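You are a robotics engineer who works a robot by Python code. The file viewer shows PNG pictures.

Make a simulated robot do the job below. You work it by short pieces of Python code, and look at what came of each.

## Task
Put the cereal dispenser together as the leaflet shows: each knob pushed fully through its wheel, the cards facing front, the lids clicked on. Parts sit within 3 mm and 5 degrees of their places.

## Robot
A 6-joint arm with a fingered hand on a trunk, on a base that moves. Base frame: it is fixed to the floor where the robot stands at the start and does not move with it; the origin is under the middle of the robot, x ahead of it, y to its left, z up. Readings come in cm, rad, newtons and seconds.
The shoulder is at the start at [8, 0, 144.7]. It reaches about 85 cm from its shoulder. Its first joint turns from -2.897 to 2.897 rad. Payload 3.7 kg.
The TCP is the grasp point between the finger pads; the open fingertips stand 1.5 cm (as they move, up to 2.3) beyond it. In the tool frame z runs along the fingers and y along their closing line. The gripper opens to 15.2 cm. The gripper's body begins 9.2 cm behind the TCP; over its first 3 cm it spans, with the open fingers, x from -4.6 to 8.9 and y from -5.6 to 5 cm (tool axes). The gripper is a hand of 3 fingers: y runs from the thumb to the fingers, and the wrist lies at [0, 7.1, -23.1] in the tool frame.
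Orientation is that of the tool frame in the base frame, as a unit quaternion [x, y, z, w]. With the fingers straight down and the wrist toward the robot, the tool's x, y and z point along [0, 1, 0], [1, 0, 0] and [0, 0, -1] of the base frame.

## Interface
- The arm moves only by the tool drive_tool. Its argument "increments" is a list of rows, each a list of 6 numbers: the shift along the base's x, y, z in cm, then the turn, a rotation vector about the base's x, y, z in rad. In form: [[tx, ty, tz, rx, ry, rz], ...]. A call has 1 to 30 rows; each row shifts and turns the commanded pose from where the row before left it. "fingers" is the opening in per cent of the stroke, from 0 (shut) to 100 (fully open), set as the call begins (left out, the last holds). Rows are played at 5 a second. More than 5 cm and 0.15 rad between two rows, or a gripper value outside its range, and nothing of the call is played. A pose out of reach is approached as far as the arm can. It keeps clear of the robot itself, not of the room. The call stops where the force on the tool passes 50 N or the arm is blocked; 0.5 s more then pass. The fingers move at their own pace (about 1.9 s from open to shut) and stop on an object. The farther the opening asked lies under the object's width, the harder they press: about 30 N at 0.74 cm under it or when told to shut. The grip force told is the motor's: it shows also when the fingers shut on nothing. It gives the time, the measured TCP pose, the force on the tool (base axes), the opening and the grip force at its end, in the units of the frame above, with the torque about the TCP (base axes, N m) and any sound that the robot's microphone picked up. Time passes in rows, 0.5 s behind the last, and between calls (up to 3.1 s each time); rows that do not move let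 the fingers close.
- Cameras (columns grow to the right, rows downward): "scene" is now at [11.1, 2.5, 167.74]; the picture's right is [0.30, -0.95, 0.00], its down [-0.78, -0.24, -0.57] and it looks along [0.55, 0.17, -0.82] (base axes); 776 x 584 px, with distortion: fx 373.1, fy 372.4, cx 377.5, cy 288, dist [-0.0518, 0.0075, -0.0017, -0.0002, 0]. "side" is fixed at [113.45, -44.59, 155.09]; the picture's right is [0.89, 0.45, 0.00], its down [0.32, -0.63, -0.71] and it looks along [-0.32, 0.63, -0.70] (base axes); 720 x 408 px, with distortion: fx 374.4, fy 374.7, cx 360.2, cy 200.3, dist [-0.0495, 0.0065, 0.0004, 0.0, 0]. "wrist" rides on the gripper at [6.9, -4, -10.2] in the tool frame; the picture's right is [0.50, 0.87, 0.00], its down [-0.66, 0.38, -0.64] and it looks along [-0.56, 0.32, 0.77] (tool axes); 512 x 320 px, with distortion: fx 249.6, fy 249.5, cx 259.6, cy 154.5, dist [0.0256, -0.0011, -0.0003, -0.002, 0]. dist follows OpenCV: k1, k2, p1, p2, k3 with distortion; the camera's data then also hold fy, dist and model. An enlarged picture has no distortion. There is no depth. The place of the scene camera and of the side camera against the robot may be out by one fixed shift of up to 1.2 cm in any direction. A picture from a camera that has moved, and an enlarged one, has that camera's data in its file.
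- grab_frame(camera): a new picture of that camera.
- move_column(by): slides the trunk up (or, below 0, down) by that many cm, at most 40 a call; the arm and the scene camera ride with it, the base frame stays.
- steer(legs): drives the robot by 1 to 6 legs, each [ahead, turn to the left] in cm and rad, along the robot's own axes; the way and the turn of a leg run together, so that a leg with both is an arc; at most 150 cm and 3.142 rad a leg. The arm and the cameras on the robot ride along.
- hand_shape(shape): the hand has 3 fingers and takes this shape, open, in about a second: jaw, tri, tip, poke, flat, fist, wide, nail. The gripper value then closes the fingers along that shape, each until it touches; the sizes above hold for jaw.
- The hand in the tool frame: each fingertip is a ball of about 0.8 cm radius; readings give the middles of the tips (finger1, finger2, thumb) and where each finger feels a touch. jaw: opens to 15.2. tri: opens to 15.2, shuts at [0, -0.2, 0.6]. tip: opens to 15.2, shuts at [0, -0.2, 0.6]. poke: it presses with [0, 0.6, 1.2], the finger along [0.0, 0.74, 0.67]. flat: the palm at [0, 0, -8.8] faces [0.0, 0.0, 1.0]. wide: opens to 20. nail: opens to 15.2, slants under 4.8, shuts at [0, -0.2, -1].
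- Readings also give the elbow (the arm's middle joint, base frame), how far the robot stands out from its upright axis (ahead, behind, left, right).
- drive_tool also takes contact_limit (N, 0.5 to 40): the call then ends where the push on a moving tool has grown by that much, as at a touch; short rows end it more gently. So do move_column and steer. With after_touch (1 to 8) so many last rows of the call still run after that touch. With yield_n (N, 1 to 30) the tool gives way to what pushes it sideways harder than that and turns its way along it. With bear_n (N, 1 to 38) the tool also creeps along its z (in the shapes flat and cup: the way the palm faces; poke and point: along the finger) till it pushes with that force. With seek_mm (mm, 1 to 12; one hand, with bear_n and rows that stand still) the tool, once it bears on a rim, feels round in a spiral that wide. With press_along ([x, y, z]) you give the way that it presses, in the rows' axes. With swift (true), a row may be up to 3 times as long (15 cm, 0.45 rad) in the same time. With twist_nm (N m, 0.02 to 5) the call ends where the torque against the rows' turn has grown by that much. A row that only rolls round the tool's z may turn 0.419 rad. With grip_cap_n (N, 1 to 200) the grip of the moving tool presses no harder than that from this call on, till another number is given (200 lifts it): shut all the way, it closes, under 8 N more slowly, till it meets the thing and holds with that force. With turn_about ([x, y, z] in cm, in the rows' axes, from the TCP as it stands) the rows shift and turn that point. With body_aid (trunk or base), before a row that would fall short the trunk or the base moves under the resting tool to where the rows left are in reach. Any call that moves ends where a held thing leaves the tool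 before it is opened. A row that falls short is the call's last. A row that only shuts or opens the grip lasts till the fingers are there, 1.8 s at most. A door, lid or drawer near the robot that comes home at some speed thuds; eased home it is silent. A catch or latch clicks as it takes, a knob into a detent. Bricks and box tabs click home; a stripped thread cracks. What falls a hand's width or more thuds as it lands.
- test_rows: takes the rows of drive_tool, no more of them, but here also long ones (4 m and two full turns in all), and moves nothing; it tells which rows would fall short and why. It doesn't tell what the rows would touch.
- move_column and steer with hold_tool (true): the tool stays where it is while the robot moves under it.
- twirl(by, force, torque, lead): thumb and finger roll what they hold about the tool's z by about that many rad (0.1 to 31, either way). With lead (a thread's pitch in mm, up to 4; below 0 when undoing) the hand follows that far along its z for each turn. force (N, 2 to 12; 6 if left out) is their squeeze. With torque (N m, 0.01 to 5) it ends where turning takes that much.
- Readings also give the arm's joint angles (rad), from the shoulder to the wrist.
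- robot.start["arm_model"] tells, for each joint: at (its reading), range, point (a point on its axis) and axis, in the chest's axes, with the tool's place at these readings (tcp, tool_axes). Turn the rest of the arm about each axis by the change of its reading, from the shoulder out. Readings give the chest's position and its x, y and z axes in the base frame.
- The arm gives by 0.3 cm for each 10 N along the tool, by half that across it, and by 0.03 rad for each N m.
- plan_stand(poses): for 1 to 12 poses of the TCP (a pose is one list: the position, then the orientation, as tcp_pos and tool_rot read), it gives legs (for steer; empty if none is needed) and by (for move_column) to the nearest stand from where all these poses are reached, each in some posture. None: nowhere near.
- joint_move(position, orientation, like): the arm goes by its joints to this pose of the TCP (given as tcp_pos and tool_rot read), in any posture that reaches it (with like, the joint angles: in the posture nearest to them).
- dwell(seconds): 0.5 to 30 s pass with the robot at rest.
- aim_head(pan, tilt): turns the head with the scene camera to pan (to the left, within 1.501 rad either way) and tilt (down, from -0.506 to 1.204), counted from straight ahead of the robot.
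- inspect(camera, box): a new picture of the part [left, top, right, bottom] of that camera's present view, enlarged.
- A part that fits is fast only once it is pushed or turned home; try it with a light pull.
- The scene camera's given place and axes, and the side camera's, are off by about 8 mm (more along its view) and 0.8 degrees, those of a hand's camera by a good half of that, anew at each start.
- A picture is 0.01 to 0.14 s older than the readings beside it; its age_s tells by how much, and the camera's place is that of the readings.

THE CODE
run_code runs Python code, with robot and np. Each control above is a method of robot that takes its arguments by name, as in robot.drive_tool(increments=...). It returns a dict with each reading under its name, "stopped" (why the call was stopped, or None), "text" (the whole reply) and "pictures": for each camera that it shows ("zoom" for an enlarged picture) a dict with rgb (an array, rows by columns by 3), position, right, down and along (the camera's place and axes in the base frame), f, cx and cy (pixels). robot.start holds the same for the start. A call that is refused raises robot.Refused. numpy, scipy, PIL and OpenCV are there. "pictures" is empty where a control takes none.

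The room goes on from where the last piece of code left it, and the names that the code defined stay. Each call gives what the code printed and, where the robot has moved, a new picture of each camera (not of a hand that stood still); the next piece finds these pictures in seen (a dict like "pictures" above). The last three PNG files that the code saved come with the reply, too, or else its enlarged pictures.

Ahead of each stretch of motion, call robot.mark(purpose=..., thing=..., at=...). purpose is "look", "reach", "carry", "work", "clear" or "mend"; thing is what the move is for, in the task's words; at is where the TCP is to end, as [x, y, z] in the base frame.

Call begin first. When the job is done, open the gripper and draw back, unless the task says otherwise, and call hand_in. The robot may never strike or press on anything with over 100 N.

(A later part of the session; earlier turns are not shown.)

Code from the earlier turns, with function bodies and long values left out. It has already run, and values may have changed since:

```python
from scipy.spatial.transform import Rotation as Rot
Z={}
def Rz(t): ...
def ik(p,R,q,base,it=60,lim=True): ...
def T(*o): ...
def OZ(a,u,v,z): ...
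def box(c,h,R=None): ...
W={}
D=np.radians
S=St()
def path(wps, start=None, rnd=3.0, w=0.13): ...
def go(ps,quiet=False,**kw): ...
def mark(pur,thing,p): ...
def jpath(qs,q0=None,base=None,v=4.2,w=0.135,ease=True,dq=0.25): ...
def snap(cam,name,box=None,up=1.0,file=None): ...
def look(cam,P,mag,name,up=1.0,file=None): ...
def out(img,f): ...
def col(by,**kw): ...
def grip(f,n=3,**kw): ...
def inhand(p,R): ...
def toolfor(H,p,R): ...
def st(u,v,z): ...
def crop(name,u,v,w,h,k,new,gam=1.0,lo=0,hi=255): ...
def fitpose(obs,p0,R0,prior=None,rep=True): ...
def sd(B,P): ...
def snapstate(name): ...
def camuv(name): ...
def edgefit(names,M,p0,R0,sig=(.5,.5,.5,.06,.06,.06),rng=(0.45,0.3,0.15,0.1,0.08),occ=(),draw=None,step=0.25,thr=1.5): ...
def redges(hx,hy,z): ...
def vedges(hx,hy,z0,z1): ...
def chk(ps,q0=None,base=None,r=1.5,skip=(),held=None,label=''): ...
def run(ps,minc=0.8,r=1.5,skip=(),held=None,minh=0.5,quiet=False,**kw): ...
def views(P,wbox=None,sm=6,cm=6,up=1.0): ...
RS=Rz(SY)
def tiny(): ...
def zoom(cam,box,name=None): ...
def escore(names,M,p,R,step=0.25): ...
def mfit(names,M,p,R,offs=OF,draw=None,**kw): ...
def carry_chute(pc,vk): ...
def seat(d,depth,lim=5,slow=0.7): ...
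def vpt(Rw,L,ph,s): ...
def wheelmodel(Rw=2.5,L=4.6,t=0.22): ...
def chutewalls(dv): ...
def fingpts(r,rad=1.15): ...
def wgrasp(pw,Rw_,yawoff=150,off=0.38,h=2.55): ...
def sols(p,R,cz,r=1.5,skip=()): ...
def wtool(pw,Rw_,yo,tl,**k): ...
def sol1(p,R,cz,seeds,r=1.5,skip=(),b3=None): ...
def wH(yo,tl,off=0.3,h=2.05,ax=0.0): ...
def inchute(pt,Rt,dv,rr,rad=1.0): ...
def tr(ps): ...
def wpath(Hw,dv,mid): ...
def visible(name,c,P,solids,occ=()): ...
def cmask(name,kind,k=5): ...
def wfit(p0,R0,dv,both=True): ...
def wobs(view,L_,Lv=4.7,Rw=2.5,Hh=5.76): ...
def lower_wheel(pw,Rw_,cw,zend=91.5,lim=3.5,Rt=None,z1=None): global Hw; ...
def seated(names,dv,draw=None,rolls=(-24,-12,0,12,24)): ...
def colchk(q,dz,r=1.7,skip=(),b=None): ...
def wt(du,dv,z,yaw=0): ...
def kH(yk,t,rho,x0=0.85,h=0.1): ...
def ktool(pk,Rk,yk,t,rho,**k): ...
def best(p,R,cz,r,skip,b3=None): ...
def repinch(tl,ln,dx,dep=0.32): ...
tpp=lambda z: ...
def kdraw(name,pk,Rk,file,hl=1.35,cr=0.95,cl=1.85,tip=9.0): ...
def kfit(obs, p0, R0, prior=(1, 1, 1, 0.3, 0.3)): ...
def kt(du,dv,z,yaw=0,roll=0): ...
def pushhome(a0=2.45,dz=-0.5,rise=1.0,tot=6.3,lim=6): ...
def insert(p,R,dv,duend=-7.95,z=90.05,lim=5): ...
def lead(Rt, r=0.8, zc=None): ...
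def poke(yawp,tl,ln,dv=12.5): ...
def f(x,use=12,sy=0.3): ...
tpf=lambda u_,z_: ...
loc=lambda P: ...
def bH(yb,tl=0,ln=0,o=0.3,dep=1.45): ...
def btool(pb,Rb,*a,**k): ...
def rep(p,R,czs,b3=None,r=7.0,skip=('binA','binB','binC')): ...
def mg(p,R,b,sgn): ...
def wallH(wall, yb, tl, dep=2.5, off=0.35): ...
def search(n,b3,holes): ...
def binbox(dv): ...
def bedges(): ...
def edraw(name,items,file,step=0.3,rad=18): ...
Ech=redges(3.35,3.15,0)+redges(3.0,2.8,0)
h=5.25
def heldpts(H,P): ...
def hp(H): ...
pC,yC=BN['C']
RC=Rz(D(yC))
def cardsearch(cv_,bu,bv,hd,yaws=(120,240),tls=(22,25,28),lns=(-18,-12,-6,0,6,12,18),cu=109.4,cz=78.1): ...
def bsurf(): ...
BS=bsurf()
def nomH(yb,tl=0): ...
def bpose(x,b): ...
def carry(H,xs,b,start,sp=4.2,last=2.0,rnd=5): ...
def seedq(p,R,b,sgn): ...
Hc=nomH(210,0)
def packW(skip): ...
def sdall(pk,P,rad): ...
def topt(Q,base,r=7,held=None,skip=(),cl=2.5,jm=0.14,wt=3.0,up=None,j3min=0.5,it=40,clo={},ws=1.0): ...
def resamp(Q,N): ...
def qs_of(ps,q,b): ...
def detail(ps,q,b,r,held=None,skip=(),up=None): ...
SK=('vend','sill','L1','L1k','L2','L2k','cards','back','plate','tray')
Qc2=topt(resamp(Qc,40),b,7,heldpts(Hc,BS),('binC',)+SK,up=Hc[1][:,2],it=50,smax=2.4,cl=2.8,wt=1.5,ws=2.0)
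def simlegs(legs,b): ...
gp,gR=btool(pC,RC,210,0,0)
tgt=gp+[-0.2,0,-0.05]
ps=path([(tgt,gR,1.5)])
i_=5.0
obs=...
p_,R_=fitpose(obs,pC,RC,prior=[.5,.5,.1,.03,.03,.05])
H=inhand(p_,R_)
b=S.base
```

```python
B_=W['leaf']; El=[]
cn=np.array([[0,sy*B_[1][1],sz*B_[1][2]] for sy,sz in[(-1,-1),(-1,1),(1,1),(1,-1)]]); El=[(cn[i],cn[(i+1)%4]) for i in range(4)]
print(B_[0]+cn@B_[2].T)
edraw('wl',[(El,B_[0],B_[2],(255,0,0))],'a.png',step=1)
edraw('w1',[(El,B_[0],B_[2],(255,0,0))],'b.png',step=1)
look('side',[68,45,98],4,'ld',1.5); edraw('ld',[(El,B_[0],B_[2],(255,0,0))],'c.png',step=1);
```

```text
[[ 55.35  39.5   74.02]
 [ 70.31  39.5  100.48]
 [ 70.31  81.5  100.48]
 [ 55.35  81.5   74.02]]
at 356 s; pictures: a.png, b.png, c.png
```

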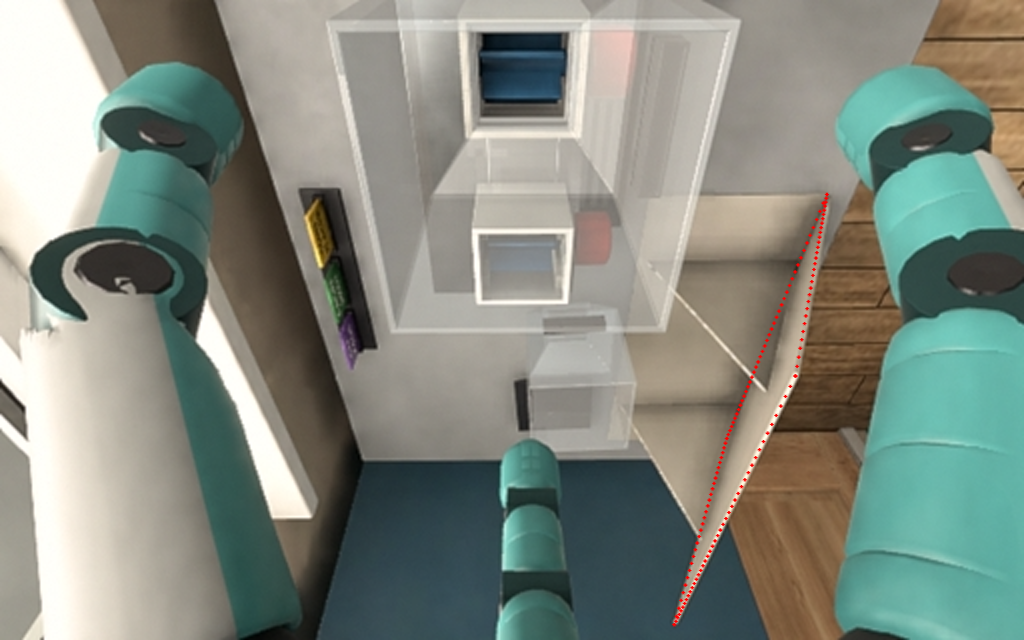

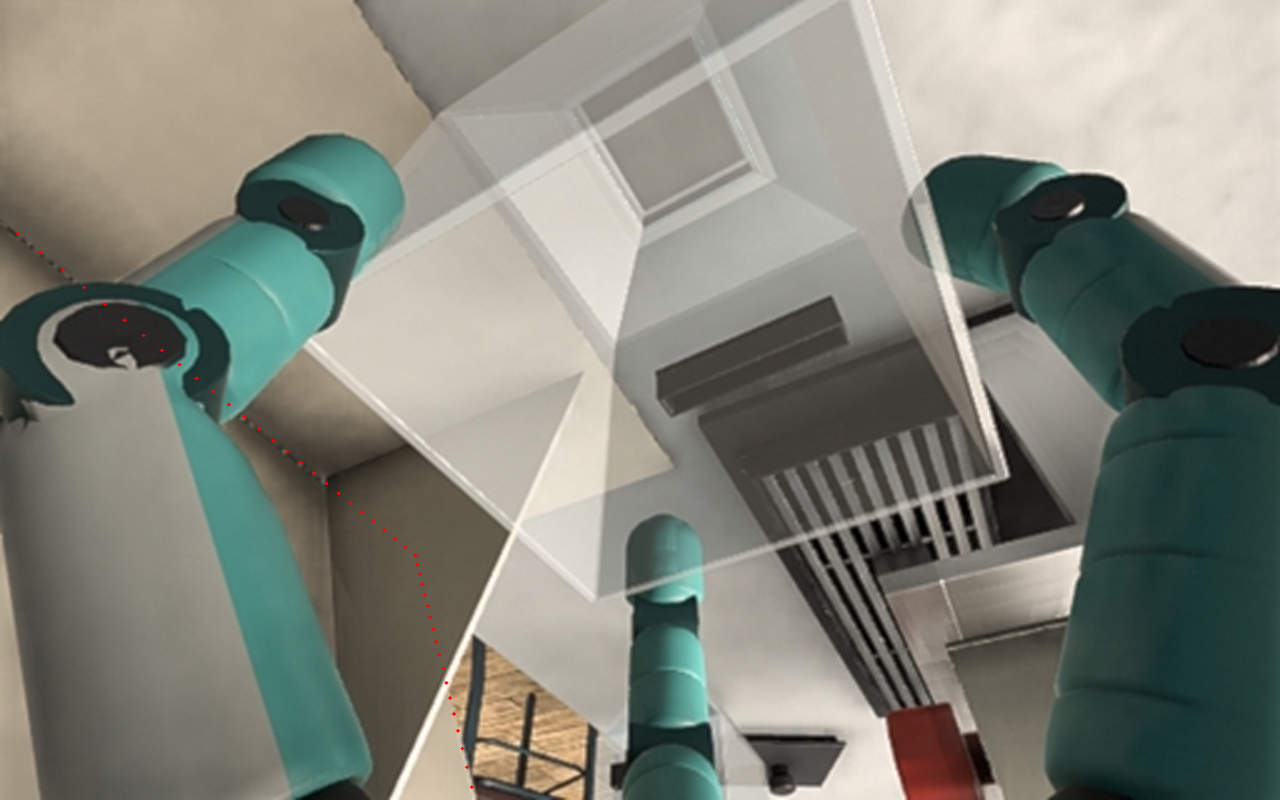

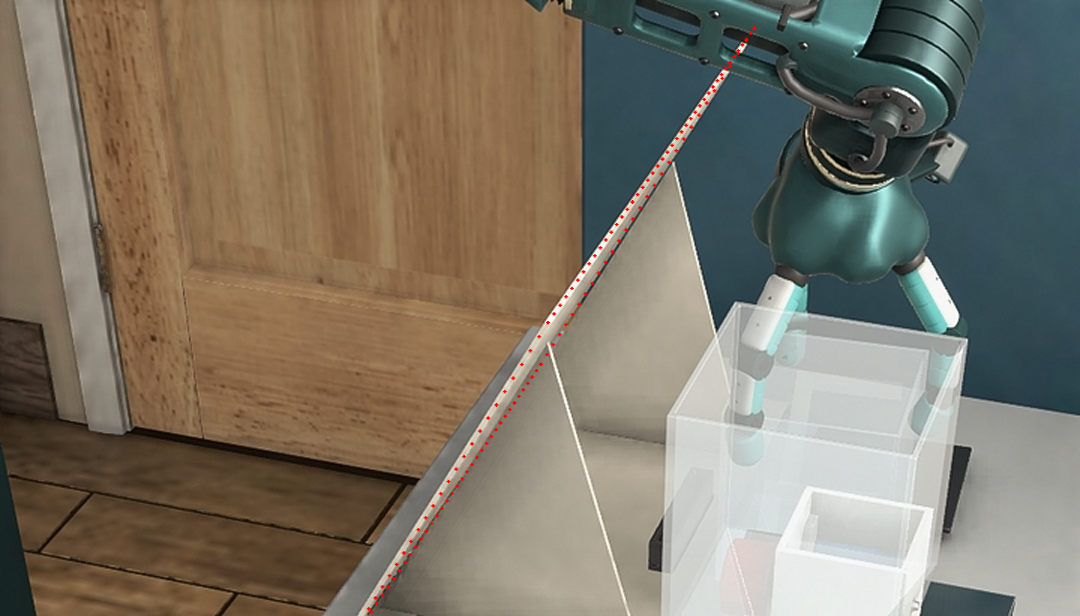

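```python
g1=T(('wl',766,391),('ld',550,344)); g2=T(('wl',698,537),('ld',673,160)); f1=OZ('w1',583,372,74.3); print(g1,g2,f1,OZ('wl',652,263,74.3),OZ('wl',634,423,74.3))
for nm,g_ in(('gus1',g1[0]),('gus2',g2[0])):
    a_=np.array([g_[0],g_[1],g_[2]]); c_=np.array([f1[0],g_[1],74.3]); d_=a_-c_; L_=np.linalg.norm(d_); z_=d_/L_; x_=np.cross([0,1,0],z_)
    W[nm]=box((a_+c_)/2-x_*1.0,(1.0,0.2,L_/2),np.c_[x_,[0,1,0],z_])
HP=heldpts(H,BS)
q1,ok=ik(S.cp+[0,0,2],S.cR,S.q,b); tp,tR=toolfor(H,st(0,-12.5,111.25),RS); qe,ok2=ik(tp,tR,Qc2[-1],b); print(ok,ok2)
Q=np.array(Qc2)+np.linspace(q1-Qc2[0],qe-Qc2[-1],len(Qc2))
Qc3=topt(Q,b,7,HP,SK+('binA','table','P3x'),up=H[1][:,2],it=40,smax=2.2,cl=2.7,wt=1.0,ws=2.5,jm=0.12)
q0,_=ik(S.cp,S.cR,S.q,b); qa_,_=ik(S.cp+[0,0,1],S.cR,S.q,b)
detail(jpath(np.vstack([qa_,Qc3]),v=1.6,w=0.06),S.q,b,7,HP,(),H[1][:,2])
```

```text
(array([67.88, 46.94, 95.12]), [0.03, 0.03]) (array([68.  , 71.55, 95.27]), [0.22, 0.22]) [73.35 48.02 74.3 ] [72.68 47.94 74.3 ] [70.67 77.2  74.3 ]
True True
[81.7 56.8 90. ] yaw 303 tilt 0 m 0.30 j3 0.76 held 0.8 table (6.94, 'leafback') 
[81.8 56.8 91.5] yaw 303 tilt 0 m 0.24 j3 0.87 held 2.3 table (7.5, 'leafback') 
[82.2 56.1 92.6] yaw 299 tilt 0 m 0.22 j3 0.93 held 3.4 table (7.88, 'leaf') 
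[82.5 55.5 93.8] yaw 296 tilt 0 m 0.20 j3 1.00 held 4.6 table (7.56, 'leaf') 
[82.9 54.8 95. ] yaw 293 tilt 0 m 0.18 j3 1.07 held 5.1 shelf (7.3, 'leaf') 
[83.1 54.2 96.3] yaw 289 tilt 1 m 0.17 j3 1.15 held 4.5 shelf (7.18, 'leaf') 
[83.4 53.5 97.6] yaw 286 tilt 1 m 0.15 j3 1.22 held 4.2 shelf (6.93, 'leaf') 
[83.5 52.8 98.9] yaw 283 tilt 2 m 0.14 j3 1.30 held 3.7 shelf (6.65, 'leaf') 
[ 83.7  52.1 100.2] yaw 279 tilt 3 m 0.14 j3 1.38 held 3.8 shelf (6.53, 'leaf') 
[ 83.8  51.3 101.6] yaw 276 tilt 5 m 0.13 j3 1.46 held 3.8 shelf (6.52, 'leaf') 
[ 83.8  50.5 103. ] yaw 273 tilt 7 m 0.12 j3 1.54 held 4.0 shelf (6.49, 'leaf') 
[ 83.7  49.7 104.3] yaw 271 tilt 8 m 0.12 j3 1.62 held 4.1 shelf (6.58, 'leaf') 
[ 83.6  48.8 105.6] yaw 268 tilt 11 m 0.12 j3 1.70 held 3.5 P1 (6.77, 'leaf') 
[ 83.3  47.9 106.8] yaw 266 tilt 13 m 0.12 j3 1.77 held 3.5 P1 (7.03, 'leaf') 
[ 83.   46.9 108. ] yaw 264 tilt 15 m 0.12 j3 1.85 held 3.4 P1 (7.29, 'leaf') 
[ 82.5  45.9 109.1] yaw 262 tilt 17 m 0.12 j3 1.92 held 3.4 P1 (7.52, 'leaf') 
[ 81.9  44.7 110. ] yaw 260 tilt 19 m 0.12 j3 1.99 held 3.0 P1 (7.67, 'leaf') 
[ 81.2  43.5 110.7] yaw 259 tilt 21 m 0.12 j3 2.05 held 2.7 P1 (7.68, 'leaf') 
[ 80.4  42.3 111.1] yaw 257 tilt 23 m 0.12 j3 2.10 held 2.6 P1 (7.49, 'leaf') 
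[ 79.5  41.  111.2] yaw 255 tilt 23 m 0.12 j3 2.13 held 2.7 P1 (7.07, 'leaf') 
[ 78.6  39.7 111. ] yaw 252 tilt 23 m 0.12 j3 2.16 held 2.9 P1 (6.22, 'BM') 
[ 77.6  38.5 110.6] yaw 250 tilt 23 m 0.12 j3 2.18 held 3.1 P1 (4.93, 'BM') 
[ 76.6  37.4 110.2] yaw 248 tilt 22 m 0.12 j3 2.19 held 2.8 leaf (3.97, 'BM') 
[ 75.6  36.3 109.7] yaw 245 tilt 21 m 0.12 j3 2.20 held 2.7 P1 (3.63, 'BM') 
[ 74.6  35.3 109.1] yaw 242 tilt 20 m 0.12 j3 2.19 held 2.6 leaf (4.08, 'BM') 
[ 73.6  34.5 108.5] yaw 239 tilt 18 m 0.12 j3 2.19 held 2.6 leaf (5.07, 'BM') 
[ 72.8  33.7 108.1] yaw 236 tilt 17 m 0.12 j3 2.19 held 2.6 BM (6.17, 'BM') 
[ 72.1  32.8 107.7] yaw 233 tilt 15 m 0.12 j3 2.18 held 2.1 BM (7.16, 'BM') 
[ 71.5  31.9 107.3] yaw 229 tilt 14 m 0.12 j3 2.16 held 2.8 BM (8.15, 'BM') 
[ 71.   30.9 107.1] yaw 226 tilt 12 m 0.12 j3 2.15 held 3.0 HM (8.64, 'leaf') 
[ 70.6  29.7 106.9] yaw 223 tilt 11 m 0.12 j3 2.13 held 3.7 HM (8.67, 'BM') 
[ 70.2  28.4 106.8] yaw 220 tilt 10 m 0.12 j3 2.11 held 4.4 HM (7.73, 'BM') 
[ 70.   27.  106.8] yaw 217 tilt 9 m 0.12 j3 2.08 held 5.1 HM (6.88, 'BM') 
[ 69.9  25.4 106.8] yaw 213 tilt 8 m 0.12 j3 2.04 held 4.6 binA (6.24, 'BM') 
[ 69.9  23.9 107. ] yaw 211 tilt 7 m 0.12 j3 2.00 held 3.5 binA (5.96, 'BM') 
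[ 69.9  22.3 107.2] yaw 208 tilt 6 m 0.12 j3 1.95 held 2.4 binA (5.72, 'BM') 
[ 70.1  20.8 107.5] yaw 206 tilt 5 m 0.12 j3 1.90 held 1.9 binA (5.4, 'BM') 
[ 70.4  19.3 107.8] yaw 204 tilt 4 m 0.12 j3 1.85 held 2.2 binA (5.0, 'BM') 
[ 70.8  17.8 108.1] yaw 203 tilt 3 m 0.13 j3 1.79 held 2.6 binA (4.53, 'BM') 
[ 71.4  16.4 108.5] yaw 202 tilt 3 m 0.13 j3 1.73 held 3.1 binA (3.96, 'BM') 
[ 72.  15. 109.] yaw 201 tilt 3 m 0.14 j3 1.66 held 3.7 binA (3.27, 'BM') 
[ 72.8  13.7 109.4] yaw 201 tilt 3 m 0.15 j3 1.59 held 3.2 HM (2.72, 'BM') 
[ 73.7  12.5 109.9] yaw 200 tilt 3 m 0.16 j3 1.51 held 3.2 HM (2.6, 'BM') 
[ 74.7  11.4 110.4] yaw 201 tilt 3 m 0.18 j3 1.43 held 2.8 BM (2.91, 'BM') 
[ 75.9  10.5 110.8] yaw 201 tilt 3 m 0.20 j3 1.34 held 2.7 BM (3.52, 'BM') 
[ 77.2   9.8 111.2] yaw 202 tilt 3 m 0.23 j3 1.25 held 3.0 BM (4.21, 'BM') 
[ 78.7   9.3 111.5] yaw 203 tilt 3 m 0.26 j3 1.15 held 3.2 BM (4.71, 'BM') 
[ 80.2   8.9 111.8] yaw 204 tilt 3 m 0.30 j3 1.04 held 3.2 P3 (4.98, 'BM') 
[ 81.8   8.8 111.8] yaw 205 tilt 3 m 0.35 j3 0.93 held 2.6 P3 (5.02, 'BM') 
[ 83.3   8.8 111.8] yaw 207 tilt 3 m 0.40 j3 0.81 held 2.3 P3 (4.81, 'BM') 
[ 84.8   9.1 111.5] yaw 208 tilt 2 m 0.46 j3 0.69 held 2.1 P3 (4.34, 'BM') 
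[ 86.3   9.5 111. ] yaw 209 tilt 2 m 0.52 j3 0.58 held 1.7 P3 (3.68, 'BM') 
[ 87.7  10.  110.6] yaw 210 tilt 1 m 0.42 j3 0.46 held 1.3 P3 (2.91, 'BM') 
[ 88.4  10.4 110.3] yaw 211 tilt 0 m 0.36 j3 0.39 held 1.1 P3 (2.6, 'BM')
at 356 s; pictures: none, as the robot has not moved
```

```python
qe,ok2=ik(tp+[0,0,3.5],tR,Qc3[-4],b); print(qe,ok2)
Q=np.array(Qc3); wq=np.clip(np.linspace(-3,1,len(Q)),0,1); Q=Q+wq[:,None]*(qe-Q[-1])
Qc4=topt(Q,b,7,HP,SK+('table',),up=H[1][:,2],it=40,smax=2.2,cl=2.7,wt=1.6,ws=2.5,jm=0.12)
KC=np.vstack([qa_,Qc4])
detail(jpath(KC,v=1.6,w=0.06),S.q,b,7,HP,(),H[1][:,2])
```

```text
[ 0.73  1.14  0.58  0.66 -1.5   1.91] True
[81.7 56.8 90. ] yaw 303 tilt 0 m 0.30 j3 0.76 held 0.8 table (6.94, 'leafback') 
[81.8 56.8 91.6] yaw 303 tilt 0 m 0.24 j3 0.87 held 2.3 table (7.52, 'leafback') 
[82.2 56.1 92.6] yaw 299 tilt 0 m 0.22 j3 0.94 held 3.4 table (7.86, 'leaf') 
[82.5 55.5 93.8] yaw 296 tilt 0 m 0.20 j3 1.01 held 4.6 table (7.5, 'leaf') 
[82.8 54.8 95. ] yaw 292 tilt 0 m 0.18 j3 1.08 held 5.1 shelf (7.22, 'leaf') 
[83.  54.2 96.3] yaw 289 tilt 1 m 0.17 j3 1.16 held 4.5 shelf (7.07, 'leaf') 
[83.3 53.5 97.6] yaw 286 tilt 2 m 0.15 j3 1.24 held 4.2 shelf (6.8, 'leaf') 
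[83.4 52.8 99. ] yaw 282 tilt 3 m 0.14 j3 1.32 held 3.7 shelf (6.49, 'leaf') 
[ 83.5  52.  100.3] yaw 279 tilt 4 m 0.13 j3 1.40 held 3.9 shelf (6.35, 'leaf') 
[ 83.6  51.3 101.7] yaw 276 tilt 5 m 0.13 j3 1.48 held 3.9 shelf (6.32, 'leaf') 
[ 83.6  50.5 103.1] yaw 273 tilt 7 m 0.12 j3 1.56 held 4.1 shelf (6.27, 'leaf') 
[ 83.5  49.7 104.4] yaw 271 tilt 9 m 0.12 j3 1.64 held 4.2 shelf (6.36, 'leaf') 
[ 83.3  48.8 105.7] yaw 268 tilt 11 m 0.12 j3 1.72 held 3.6 P1 (6.55, 'leaf') 
[ 83.   47.9 107. ] yaw 266 tilt 13 m 0.12 j3 1.80 held 3.6 P1 (6.81, 'leaf') 
[ 82.6  46.9 108.2] yaw 264 tilt 16 m 0.12 j3 1.87 held 3.5 P1 (7.08, 'leaf') 
[ 82.1  45.8 109.2] yaw 262 tilt 18 m 0.12 j3 1.94 held 3.4 P1 (7.31, 'leaf') 
[ 81.5  44.6 110.1] yaw 260 tilt 20 m 0.12 j3 2.01 held 3.0 P1 (7.45, 'leaf') 
[ 80.8  43.4 110.7] yaw 258 tilt 22 m 0.12 j3 2.07 held 2.7 P1 (7.45, 'leaf') 
[ 80.   42.1 111. ] yaw 256 tilt 23 m 0.12 j3 2.11 held 2.6 P1 (7.21, 'leaf') 
[ 79.1  40.7 111. ] yaw 254 tilt 23 m 0.12 j3 2.15 held 2.7 P1 (6.79, 'leaf') 
[ 78.1  39.5 110.8] yaw 252 tilt 23 m 0.12 j3 2.17 held 3.0 P1 (5.88, 'BM') 
[ 77.2  38.3 110.5] yaw 249 tilt 23 m 0.12 j3 2.19 held 3.0 P1 (4.66, 'BM') 
[ 76.2  37.1 110. ] yaw 247 tilt 22 m 0.12 j3 2.20 held 2.6 leaf (3.87, 'BM') 
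[ 75.2  36.  109.4] yaw 244 tilt 21 m 0.12 j3 2.20 held 2.6 leaf (3.78, 'BM') 
[ 74.2  35.  108.9] yaw 241 tilt 19 m 0.12 j3 2.20 held 2.6 leaf (4.46, 'BM') 
[ 73.3  34.3 108.4] yaw 238 tilt 18 m 0.12 j3 2.20 held 2.5 leaf (5.55, 'BM') 
[ 72.5  33.4 108. ] yaw 235 tilt 16 m 0.12 j3 2.19 held 2.4 BM (6.58, 'BM') 
[ 71.9  32.5 107.6] yaw 231 tilt 15 m 0.12 j3 2.18 held 2.3 BM (7.55, 'BM') 
[ 71.3  31.6 107.3] yaw 228 tilt 13 m 0.12 j3 2.16 held 3.0 HM (8.48, 'BM') 
[ 70.9  30.5 107.1] yaw 225 tilt 12 m 0.12 j3 2.15 held 3.2 HM (8.82, 'leaf') 
[ 70.6  29.3 107. ] yaw 222 tilt 11 m 0.12 j3 2.12 held 3.9 HM (8.21, 'BM') 
[ 70.4  27.8 107. ] yaw 218 tilt 10 m 0.12 j3 2.09 held 4.4 HM (7.17, 'BM') 
[ 70.3  26.3 107.1] yaw 215 tilt 9 m 0.12 j3 2.06 held 4.9 HM (6.24, 'BM') 
[ 70.3  24.7 107.2] yaw 212 tilt 8 m 0.12 j3 2.02 held 4.3 binA (5.65, 'BM') 
[ 70.4  23.1 107.5] yaw 210 tilt 7 m 0.12 j3 1.98 held 3.3 binA (5.37, 'BM') 
[ 70.6  21.6 107.8] yaw 208 tilt 6 m 0.12 j3 1.93 held 2.6 binA (5.06, 'BM') 
[ 70.8  20.  108.1] yaw 206 tilt 5 m 0.12 j3 1.88 held 2.6 binA (4.72, 'BM') 
[ 71.1  18.5 108.4] yaw 204 tilt 4 m 0.12 j3 1.82 held 3.0 binA (4.33, 'BM') 
[ 71.5  17.  108.8] yaw 203 tilt 3 m 0.12 j3 1.76 held 3.4 binA (3.88, 'BM') 
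[ 72.   15.6 109.2] yaw 202 tilt 3 m 0.13 j3 1.70 held 3.7 HM (3.34, 'BM') 
[ 72.6  14.2 109.7] yaw 201 tilt 2 m 0.14 j3 1.63 held 3.3 HM (2.77, 'BM') 
[ 73.4  12.9 110.2] yaw 200 tilt 2 m 0.15 j3 1.55 held 3.2 HM (2.6, 'BM') 
[ 74.4  11.8 110.7] yaw 200 tilt 2 m 0.16 j3 1.47 held 3.0 BM (2.86, 'BM') 
[ 75.6  10.8 111.1] yaw 201 tilt 3 m 0.18 j3 1.38 held 2.7 BM (3.35, 'BM') 
[ 76.9  10.2 111.6] yaw 202 tilt 3 m 0.21 j3 1.28 held 2.7 BM (3.99, 'BM') 
[ 78.4   9.7 112. ] yaw 203 tilt 3 m 0.24 j3 1.19 held 2.9 BM (4.45, 'BM') 
[ 79.9   9.4 112.3] yaw 204 tilt 3 m 0.27 j3 1.09 held 3.0 BM (4.73, 'BM') 
[ 81.5   9.3 112.6] yaw 205 tilt 3 m 0.31 j3 1.00 held 3.0 BM (4.85, 'BM') 
[ 83.    9.3 112.9] yaw 207 tilt 2 m 0.34 j3 0.91 held 2.9 BM (4.86, 'BM') 
[ 84.6   9.4 113.2] yaw 208 tilt 2 m 0.39 j3 0.81 held 2.7 BM (4.77, 'BM') 
[ 86.1   9.7 113.4] yaw 209 tilt 1 m 0.43 j3 0.72 held 2.5 BM (4.63, 'BM') 
[ 87.6  10.1 113.7] yaw 210 tilt 0 m 0.48 j3 0.63 held 2.2 BM (4.47, 'BM') 
[ 88.4  10.4 113.8] yaw 211 tilt 0 m 0.51 j3 0.58 held 2.0 BM (4.47, 'BM')
at 356 s; pictures: none, as the robot has not moved
```

```python
for v_ in (2.6,2.8,3.0,3.2):
    ps=jpath(KC,v=v_,w=0.12)
    if len(ps)<=30: break
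print(v_,len(ps))
mark('carry','bin for the right chute',tp-[0,0,2.1])
r=run(ps,r=7,held=HP,minh=1.5,minc=2)
if not r['stopped']:
    p_,R_=hp(H); print(p_)
    col(111.35-p_[2])
p_,R_=hp(H); print(p_,Rot.from_matrix(R_).as_euler('xyz',degrees=True),'spigot',p_+R_@[0,0,-16.1])
snap('wrist','w1',up=2.5,file='a.png'); look('side',st(0,-12.5,101),5,'bd',1.8,'b.png');
```

```text
2.8 30
 rows 30 bad [] margin 0.12 jump 0.16 clear (2.71, 'BM', 22) ('held', (2.0, 'BM', 29)) q [ 0.73  1.14  0.58  0.66 -1.5   1.91]
stop: None | p [ 88.45  10.35 113.79] ang [210.83  -0.31   0.1 ] F [ 0.03  0.2  -2.4 ] M [-0.   -0.01  0.01] w 11.14 g 20.2 
   q [ 0.73  1.14  0.58  0.66 -1.5   1.9 ] base [ 30.41  45.7    0.01 147.42] cmd [ 88.36  10.37 113.83]
   fingertips: [[4.98, 2.94, 0.71], [-5.89, 3.4, 0.73], [0.02, -6.62, 0.53]] | touch: [[4.6, 2.67, 0.67], [-5.64, 2.95, 0.73], [-0.26, -6.16, 0.21]] | joints allow a turn about the tool's z of: [0.873, 0.0]
[ 88.28  10.2  114.71]
stop: None | p [ 88.53  10.23 110.43] ang [210.78  -0.34   0.12] F [ 0.19  0.58 -2.5 ] M [ 0.03 -0.02  0.03] w 11.13 g 19.6 
   q [ 0.73  1.15  0.57  0.66 -1.49  1.9 ] base [ 30.44  45.7    0.01 144.  ] cmd [ 88.36  10.37 110.46]
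   fingertips: [[4.98, 2.94, 0.71], [-5.89, 3.4, 0.73], [0.02, -6.62, 0.53]] | touch: [[4.61, 2.66, 0.71], [-5.65, 3.05, 0.72], [-0.32, -6.18, 0.2]]
[ 88.36  10.08 111.35] [-0.02 -0.06 -0.17] spigot [88.38 10.07 95.25]
at 364 s; pictures: scene, wrist, side, a.png, b.png
```

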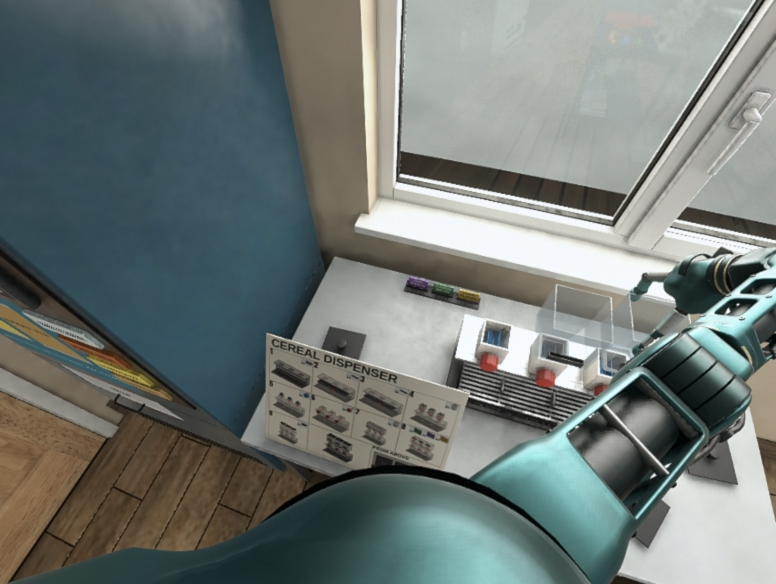

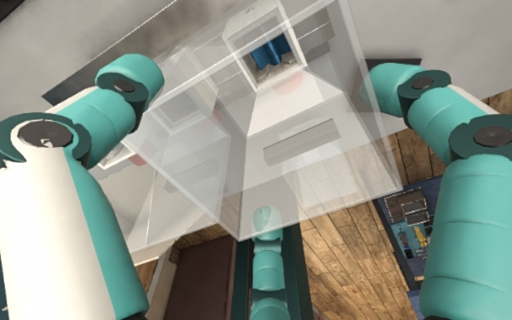

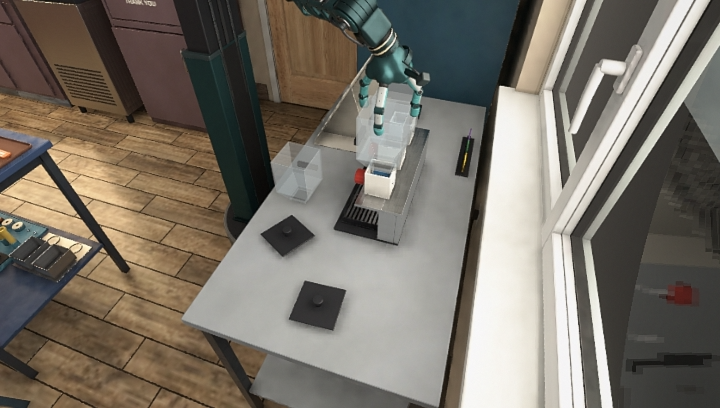

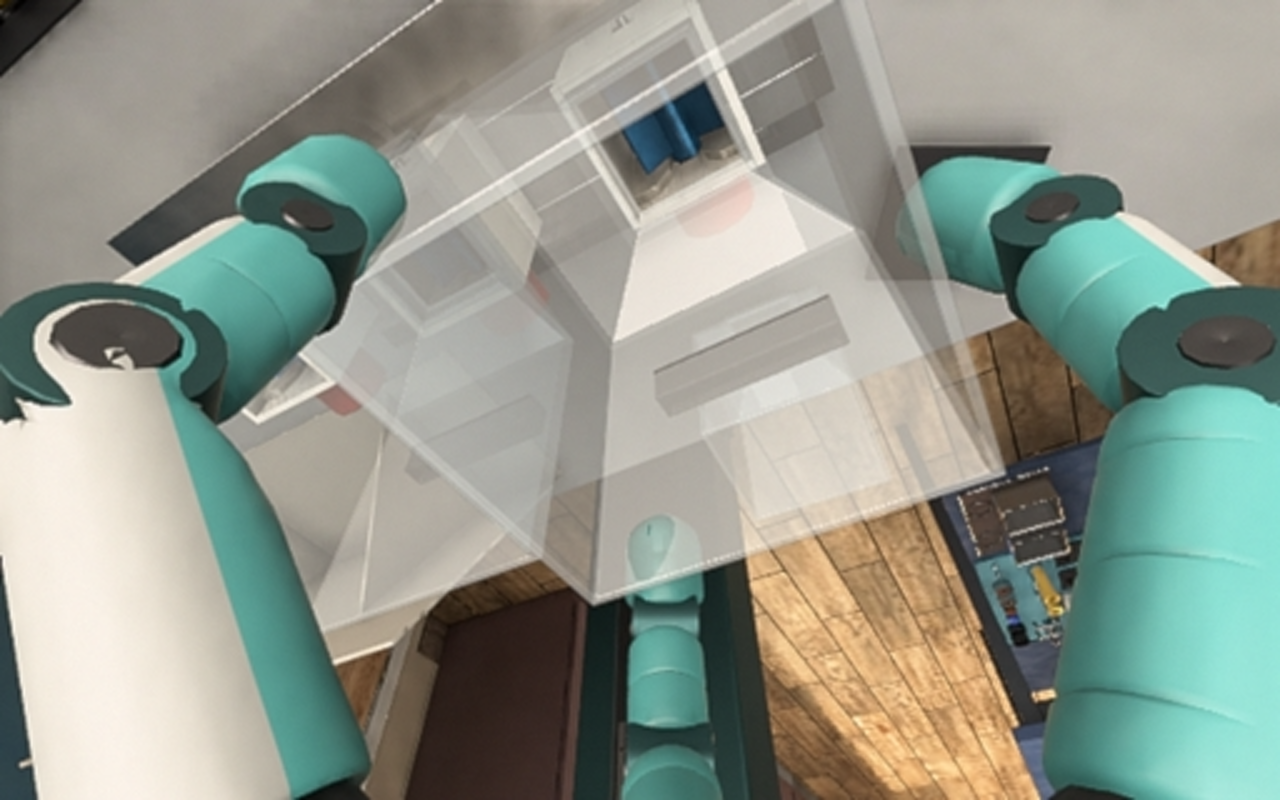

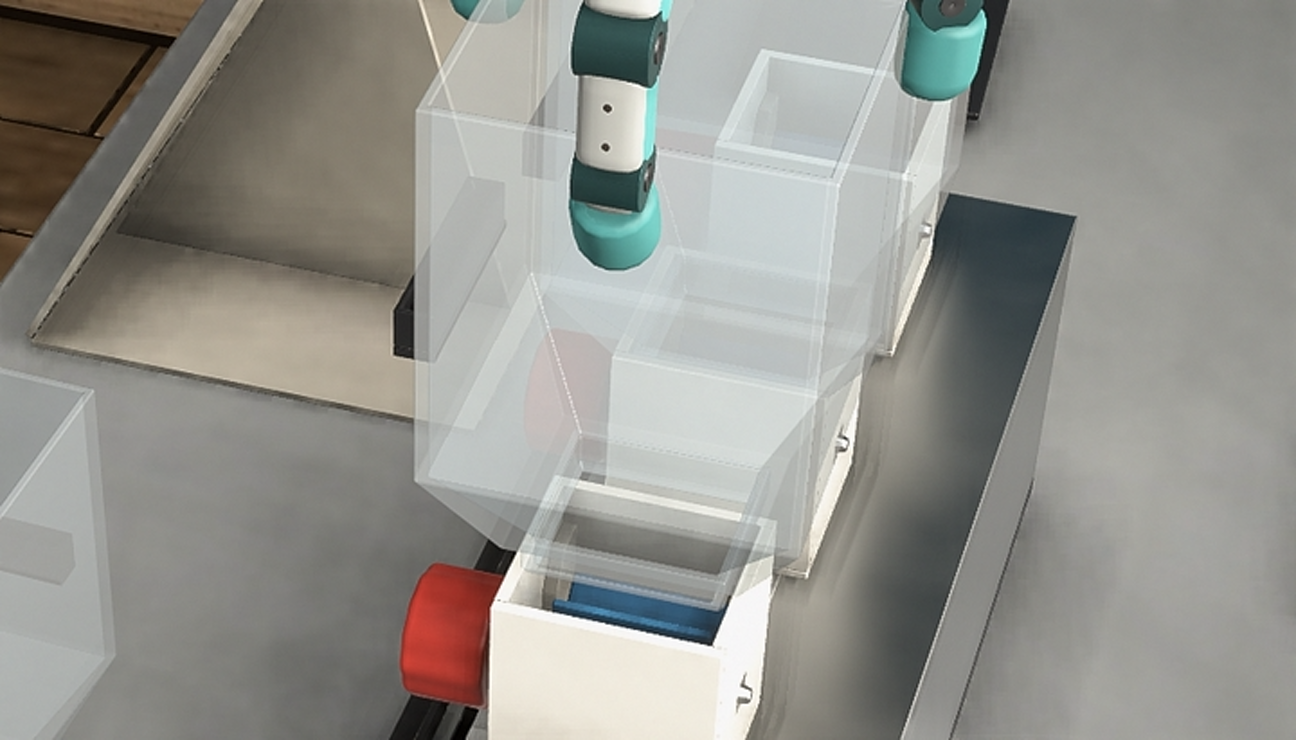

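```python
obs=[('w1',592,605,(-h,h,0)),('w1',1005,474,(-h,-h,0)),('w1',612,343,(-i_,i_,-11.4)),('w1',854,229,(-i_,-i_,-11.4)),
('bd',416,108,(-h,-h,0)),('bd',839,180,(h,-h,0)),('bd',415,481,(-h,-h,-11.4)),('bd',394,313,(-6.45,-3.35,-7.5)),('bd',394,354,(-6.45,-3.35,-8.95))]
p2,R2=fitpose(obs,p_,R_); print('spigot',p2+R2@[0,0,-16.1])
Esp=redges(2.85,2.63,-16.1)+redges(2.6,2.38,-16.1)
snap('wrist','w2',[200,0,340,104],up=2.0)
edraw('w2',[(Esp,p2,R2,(255,0,0)),(Ech,st(0,-12.5,94.13),RS,(0,160,0))],'a.png',step=0.4)
out(Z['w2']['rgb'],'b.png')
crop('bd',620,540,440,300,2.8,'bd2')
edraw('bd2',[(Esp+redges(h,h,-11.4),p2,R2,(255,0,0)),(Ech,st(0,-12.5,94.13),RS,(0,160,0))],'c.png',step=0.5); print(st(0,-12.5,94.13))
```

```text
fit [ 88.44  10.3  111.42] rpy [-0.5  -0.2   0.82] res [2.  4.2 1.2 1.7 1.8 1.7 1.6 0.9 3.2]
spigot [88.5  10.16 95.32]
[88.19 10.22 94.13]
at 364 s; pictures: a.png, b.png, c.png
```

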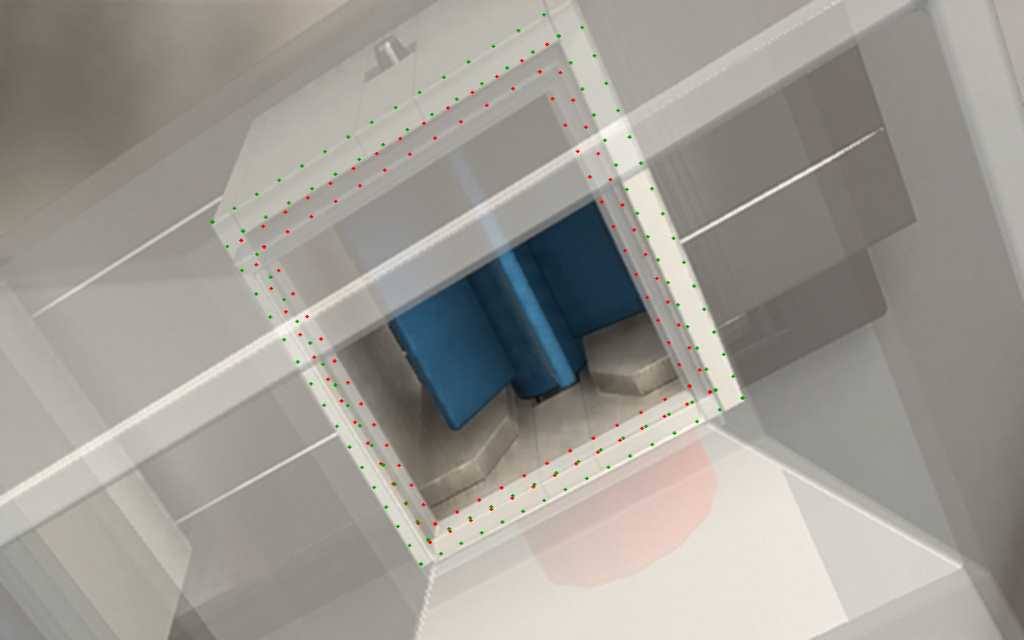

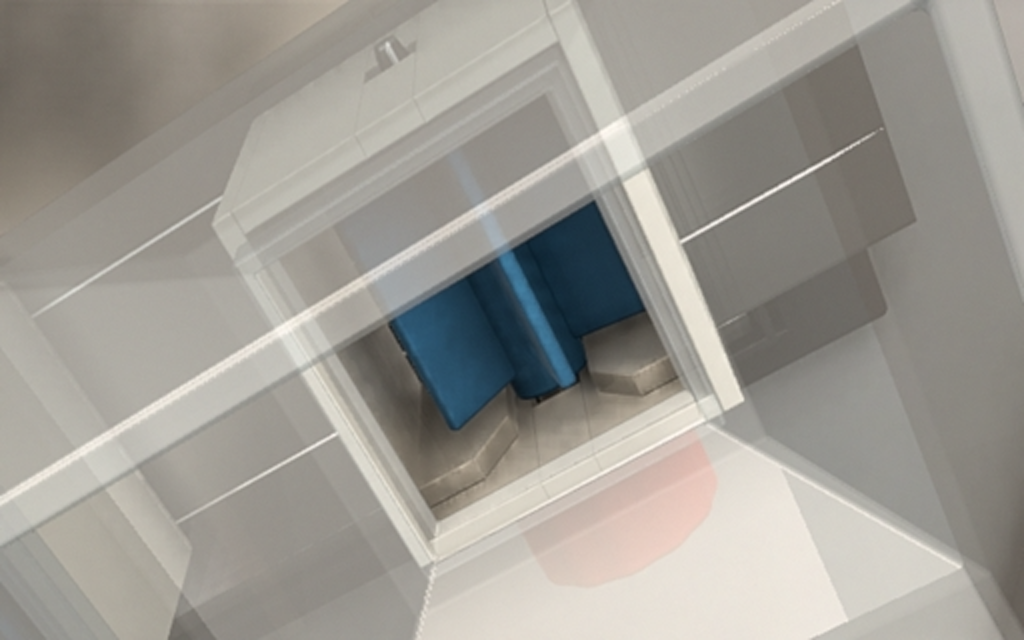

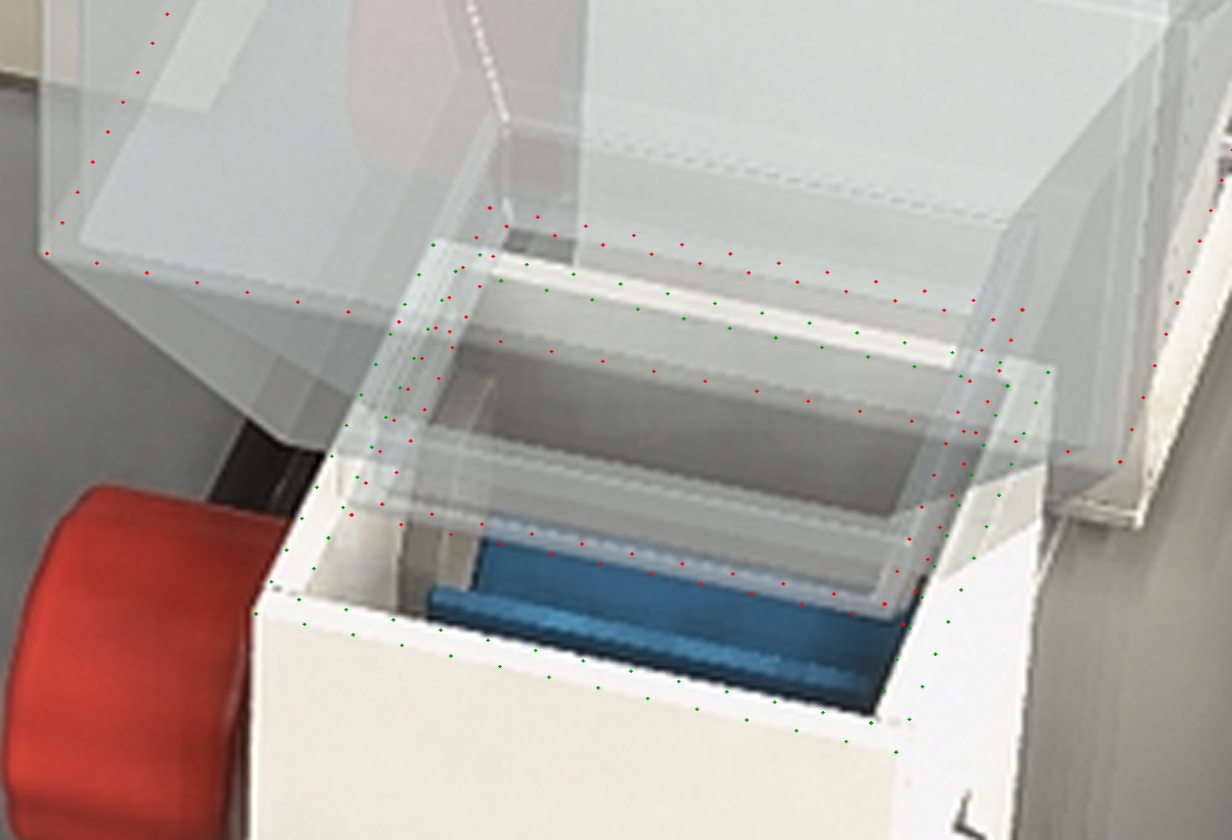

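```python
H=inhand(p2+[-0.08,0,0],R2)
def seat2(d,depth,dR,lim=6,slow=0.7,dry=False):
    d=np.r_[d,0.0]; R=dR@S.cR
    ps=path([(S.cp+d+[0,0,-0.6],R,0.5),(S.cp+d+[0,0,-(depth-slow)],R,0.5),(S.cp+d+[0,0,-depth-0.3],R,0.18)],rnd=0.1)
    chk(ps,r=7); print(tr(ps))
    if dry: return ps
    return go(ps,contact_limit=lim)
ps=seat2([-0.19,0.07],2.25,Rz(D(-0.7)),dry=True)
```

```text
rows 10 bad [] margin 0.50 jump 0.04 clear (2.4, 'BM', 7)  q [ 0.73  1.12  0.54  0.66 -1.44  1.88]
every row is in reach
at 364 s; pictures: scene, wrist, side
```

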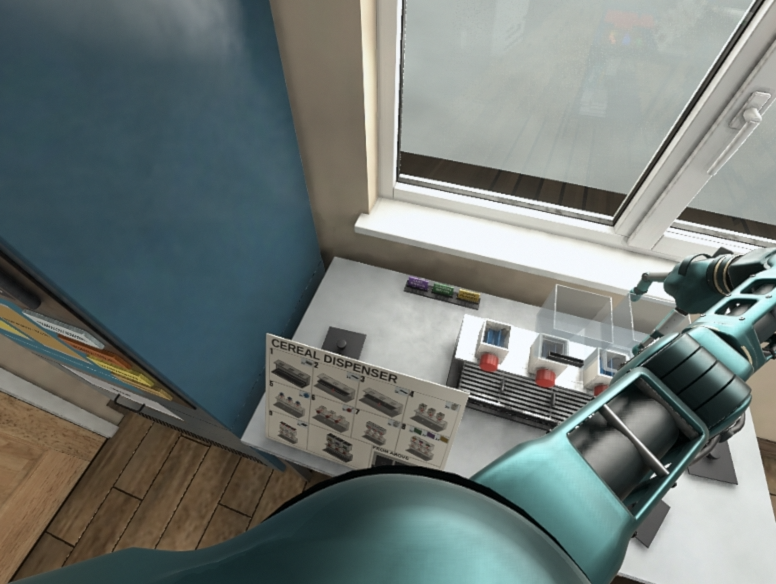

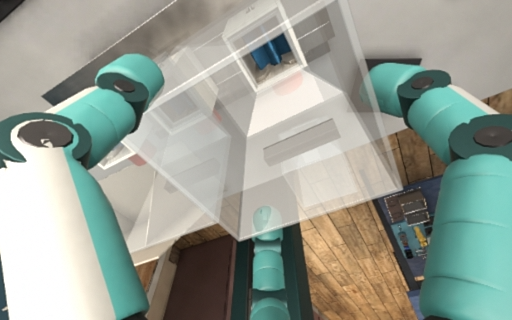

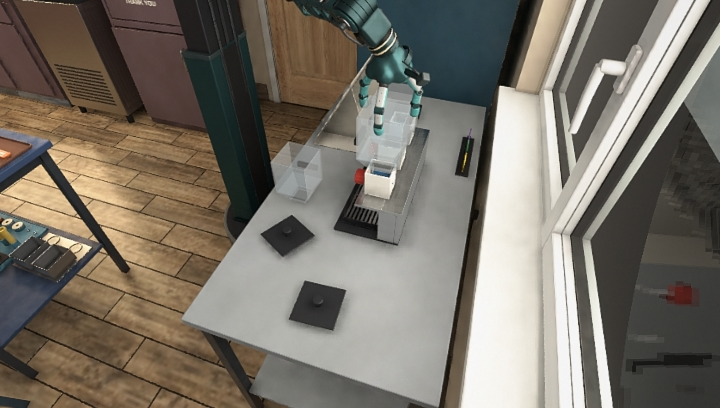

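```python
r=go(ps,contact_limit=6); print([l for l in r['text'].split('\n') if 'sound' in l or 'click' in l])
p_,R_=hp(H); print(p_,Rot.from_matrix(R_).as_euler('xyz',degrees=True),'spigot',p_+R_@[0,0,-16.1])
snap('wrist','w2',[200,0,340,104],up=2.0,file='a.png'); look('side',st(0,-12.5,101),5,'bd',1.8)
edraw('bd',[(bedges(),st(0,-12.5,109.1),RS,(255,0,0))],'c.png',step=0.6);
```

```text
stop: None | p [ 88.36  10.37 108.12] ang [210.23  -0.09   0.22] F [ 0.03 -0.41  2.3 ] M [ 0.08 -0.02 -0.03] w 11.08 g 19.9 
   q [ 0.73  1.13  0.52  0.67 -1.43  1.87] base [ 30.42  45.7    0.01 144.02] cmd [ 88.17  10.44 107.91]
   fingertips: [[5.01, 2.93, 0.61], [-5.89, 3.4, 0.73], [0.02, -6.62, 0.53]] | touch: [[4.65, 2.61, 0.67], [-5.58, 3.02, 0.6], [-0.27, -6.2, 0.13]] | joints allow a turn about the tool's z of: [0.873, 0.0]
[]
[ 88.19  10.44 109.11] [-0.41 -0.45  0.27] spigot [88.31 10.33 93.01]
at 366 s; pictures: scene, wrist, side, a.png, c.png
```

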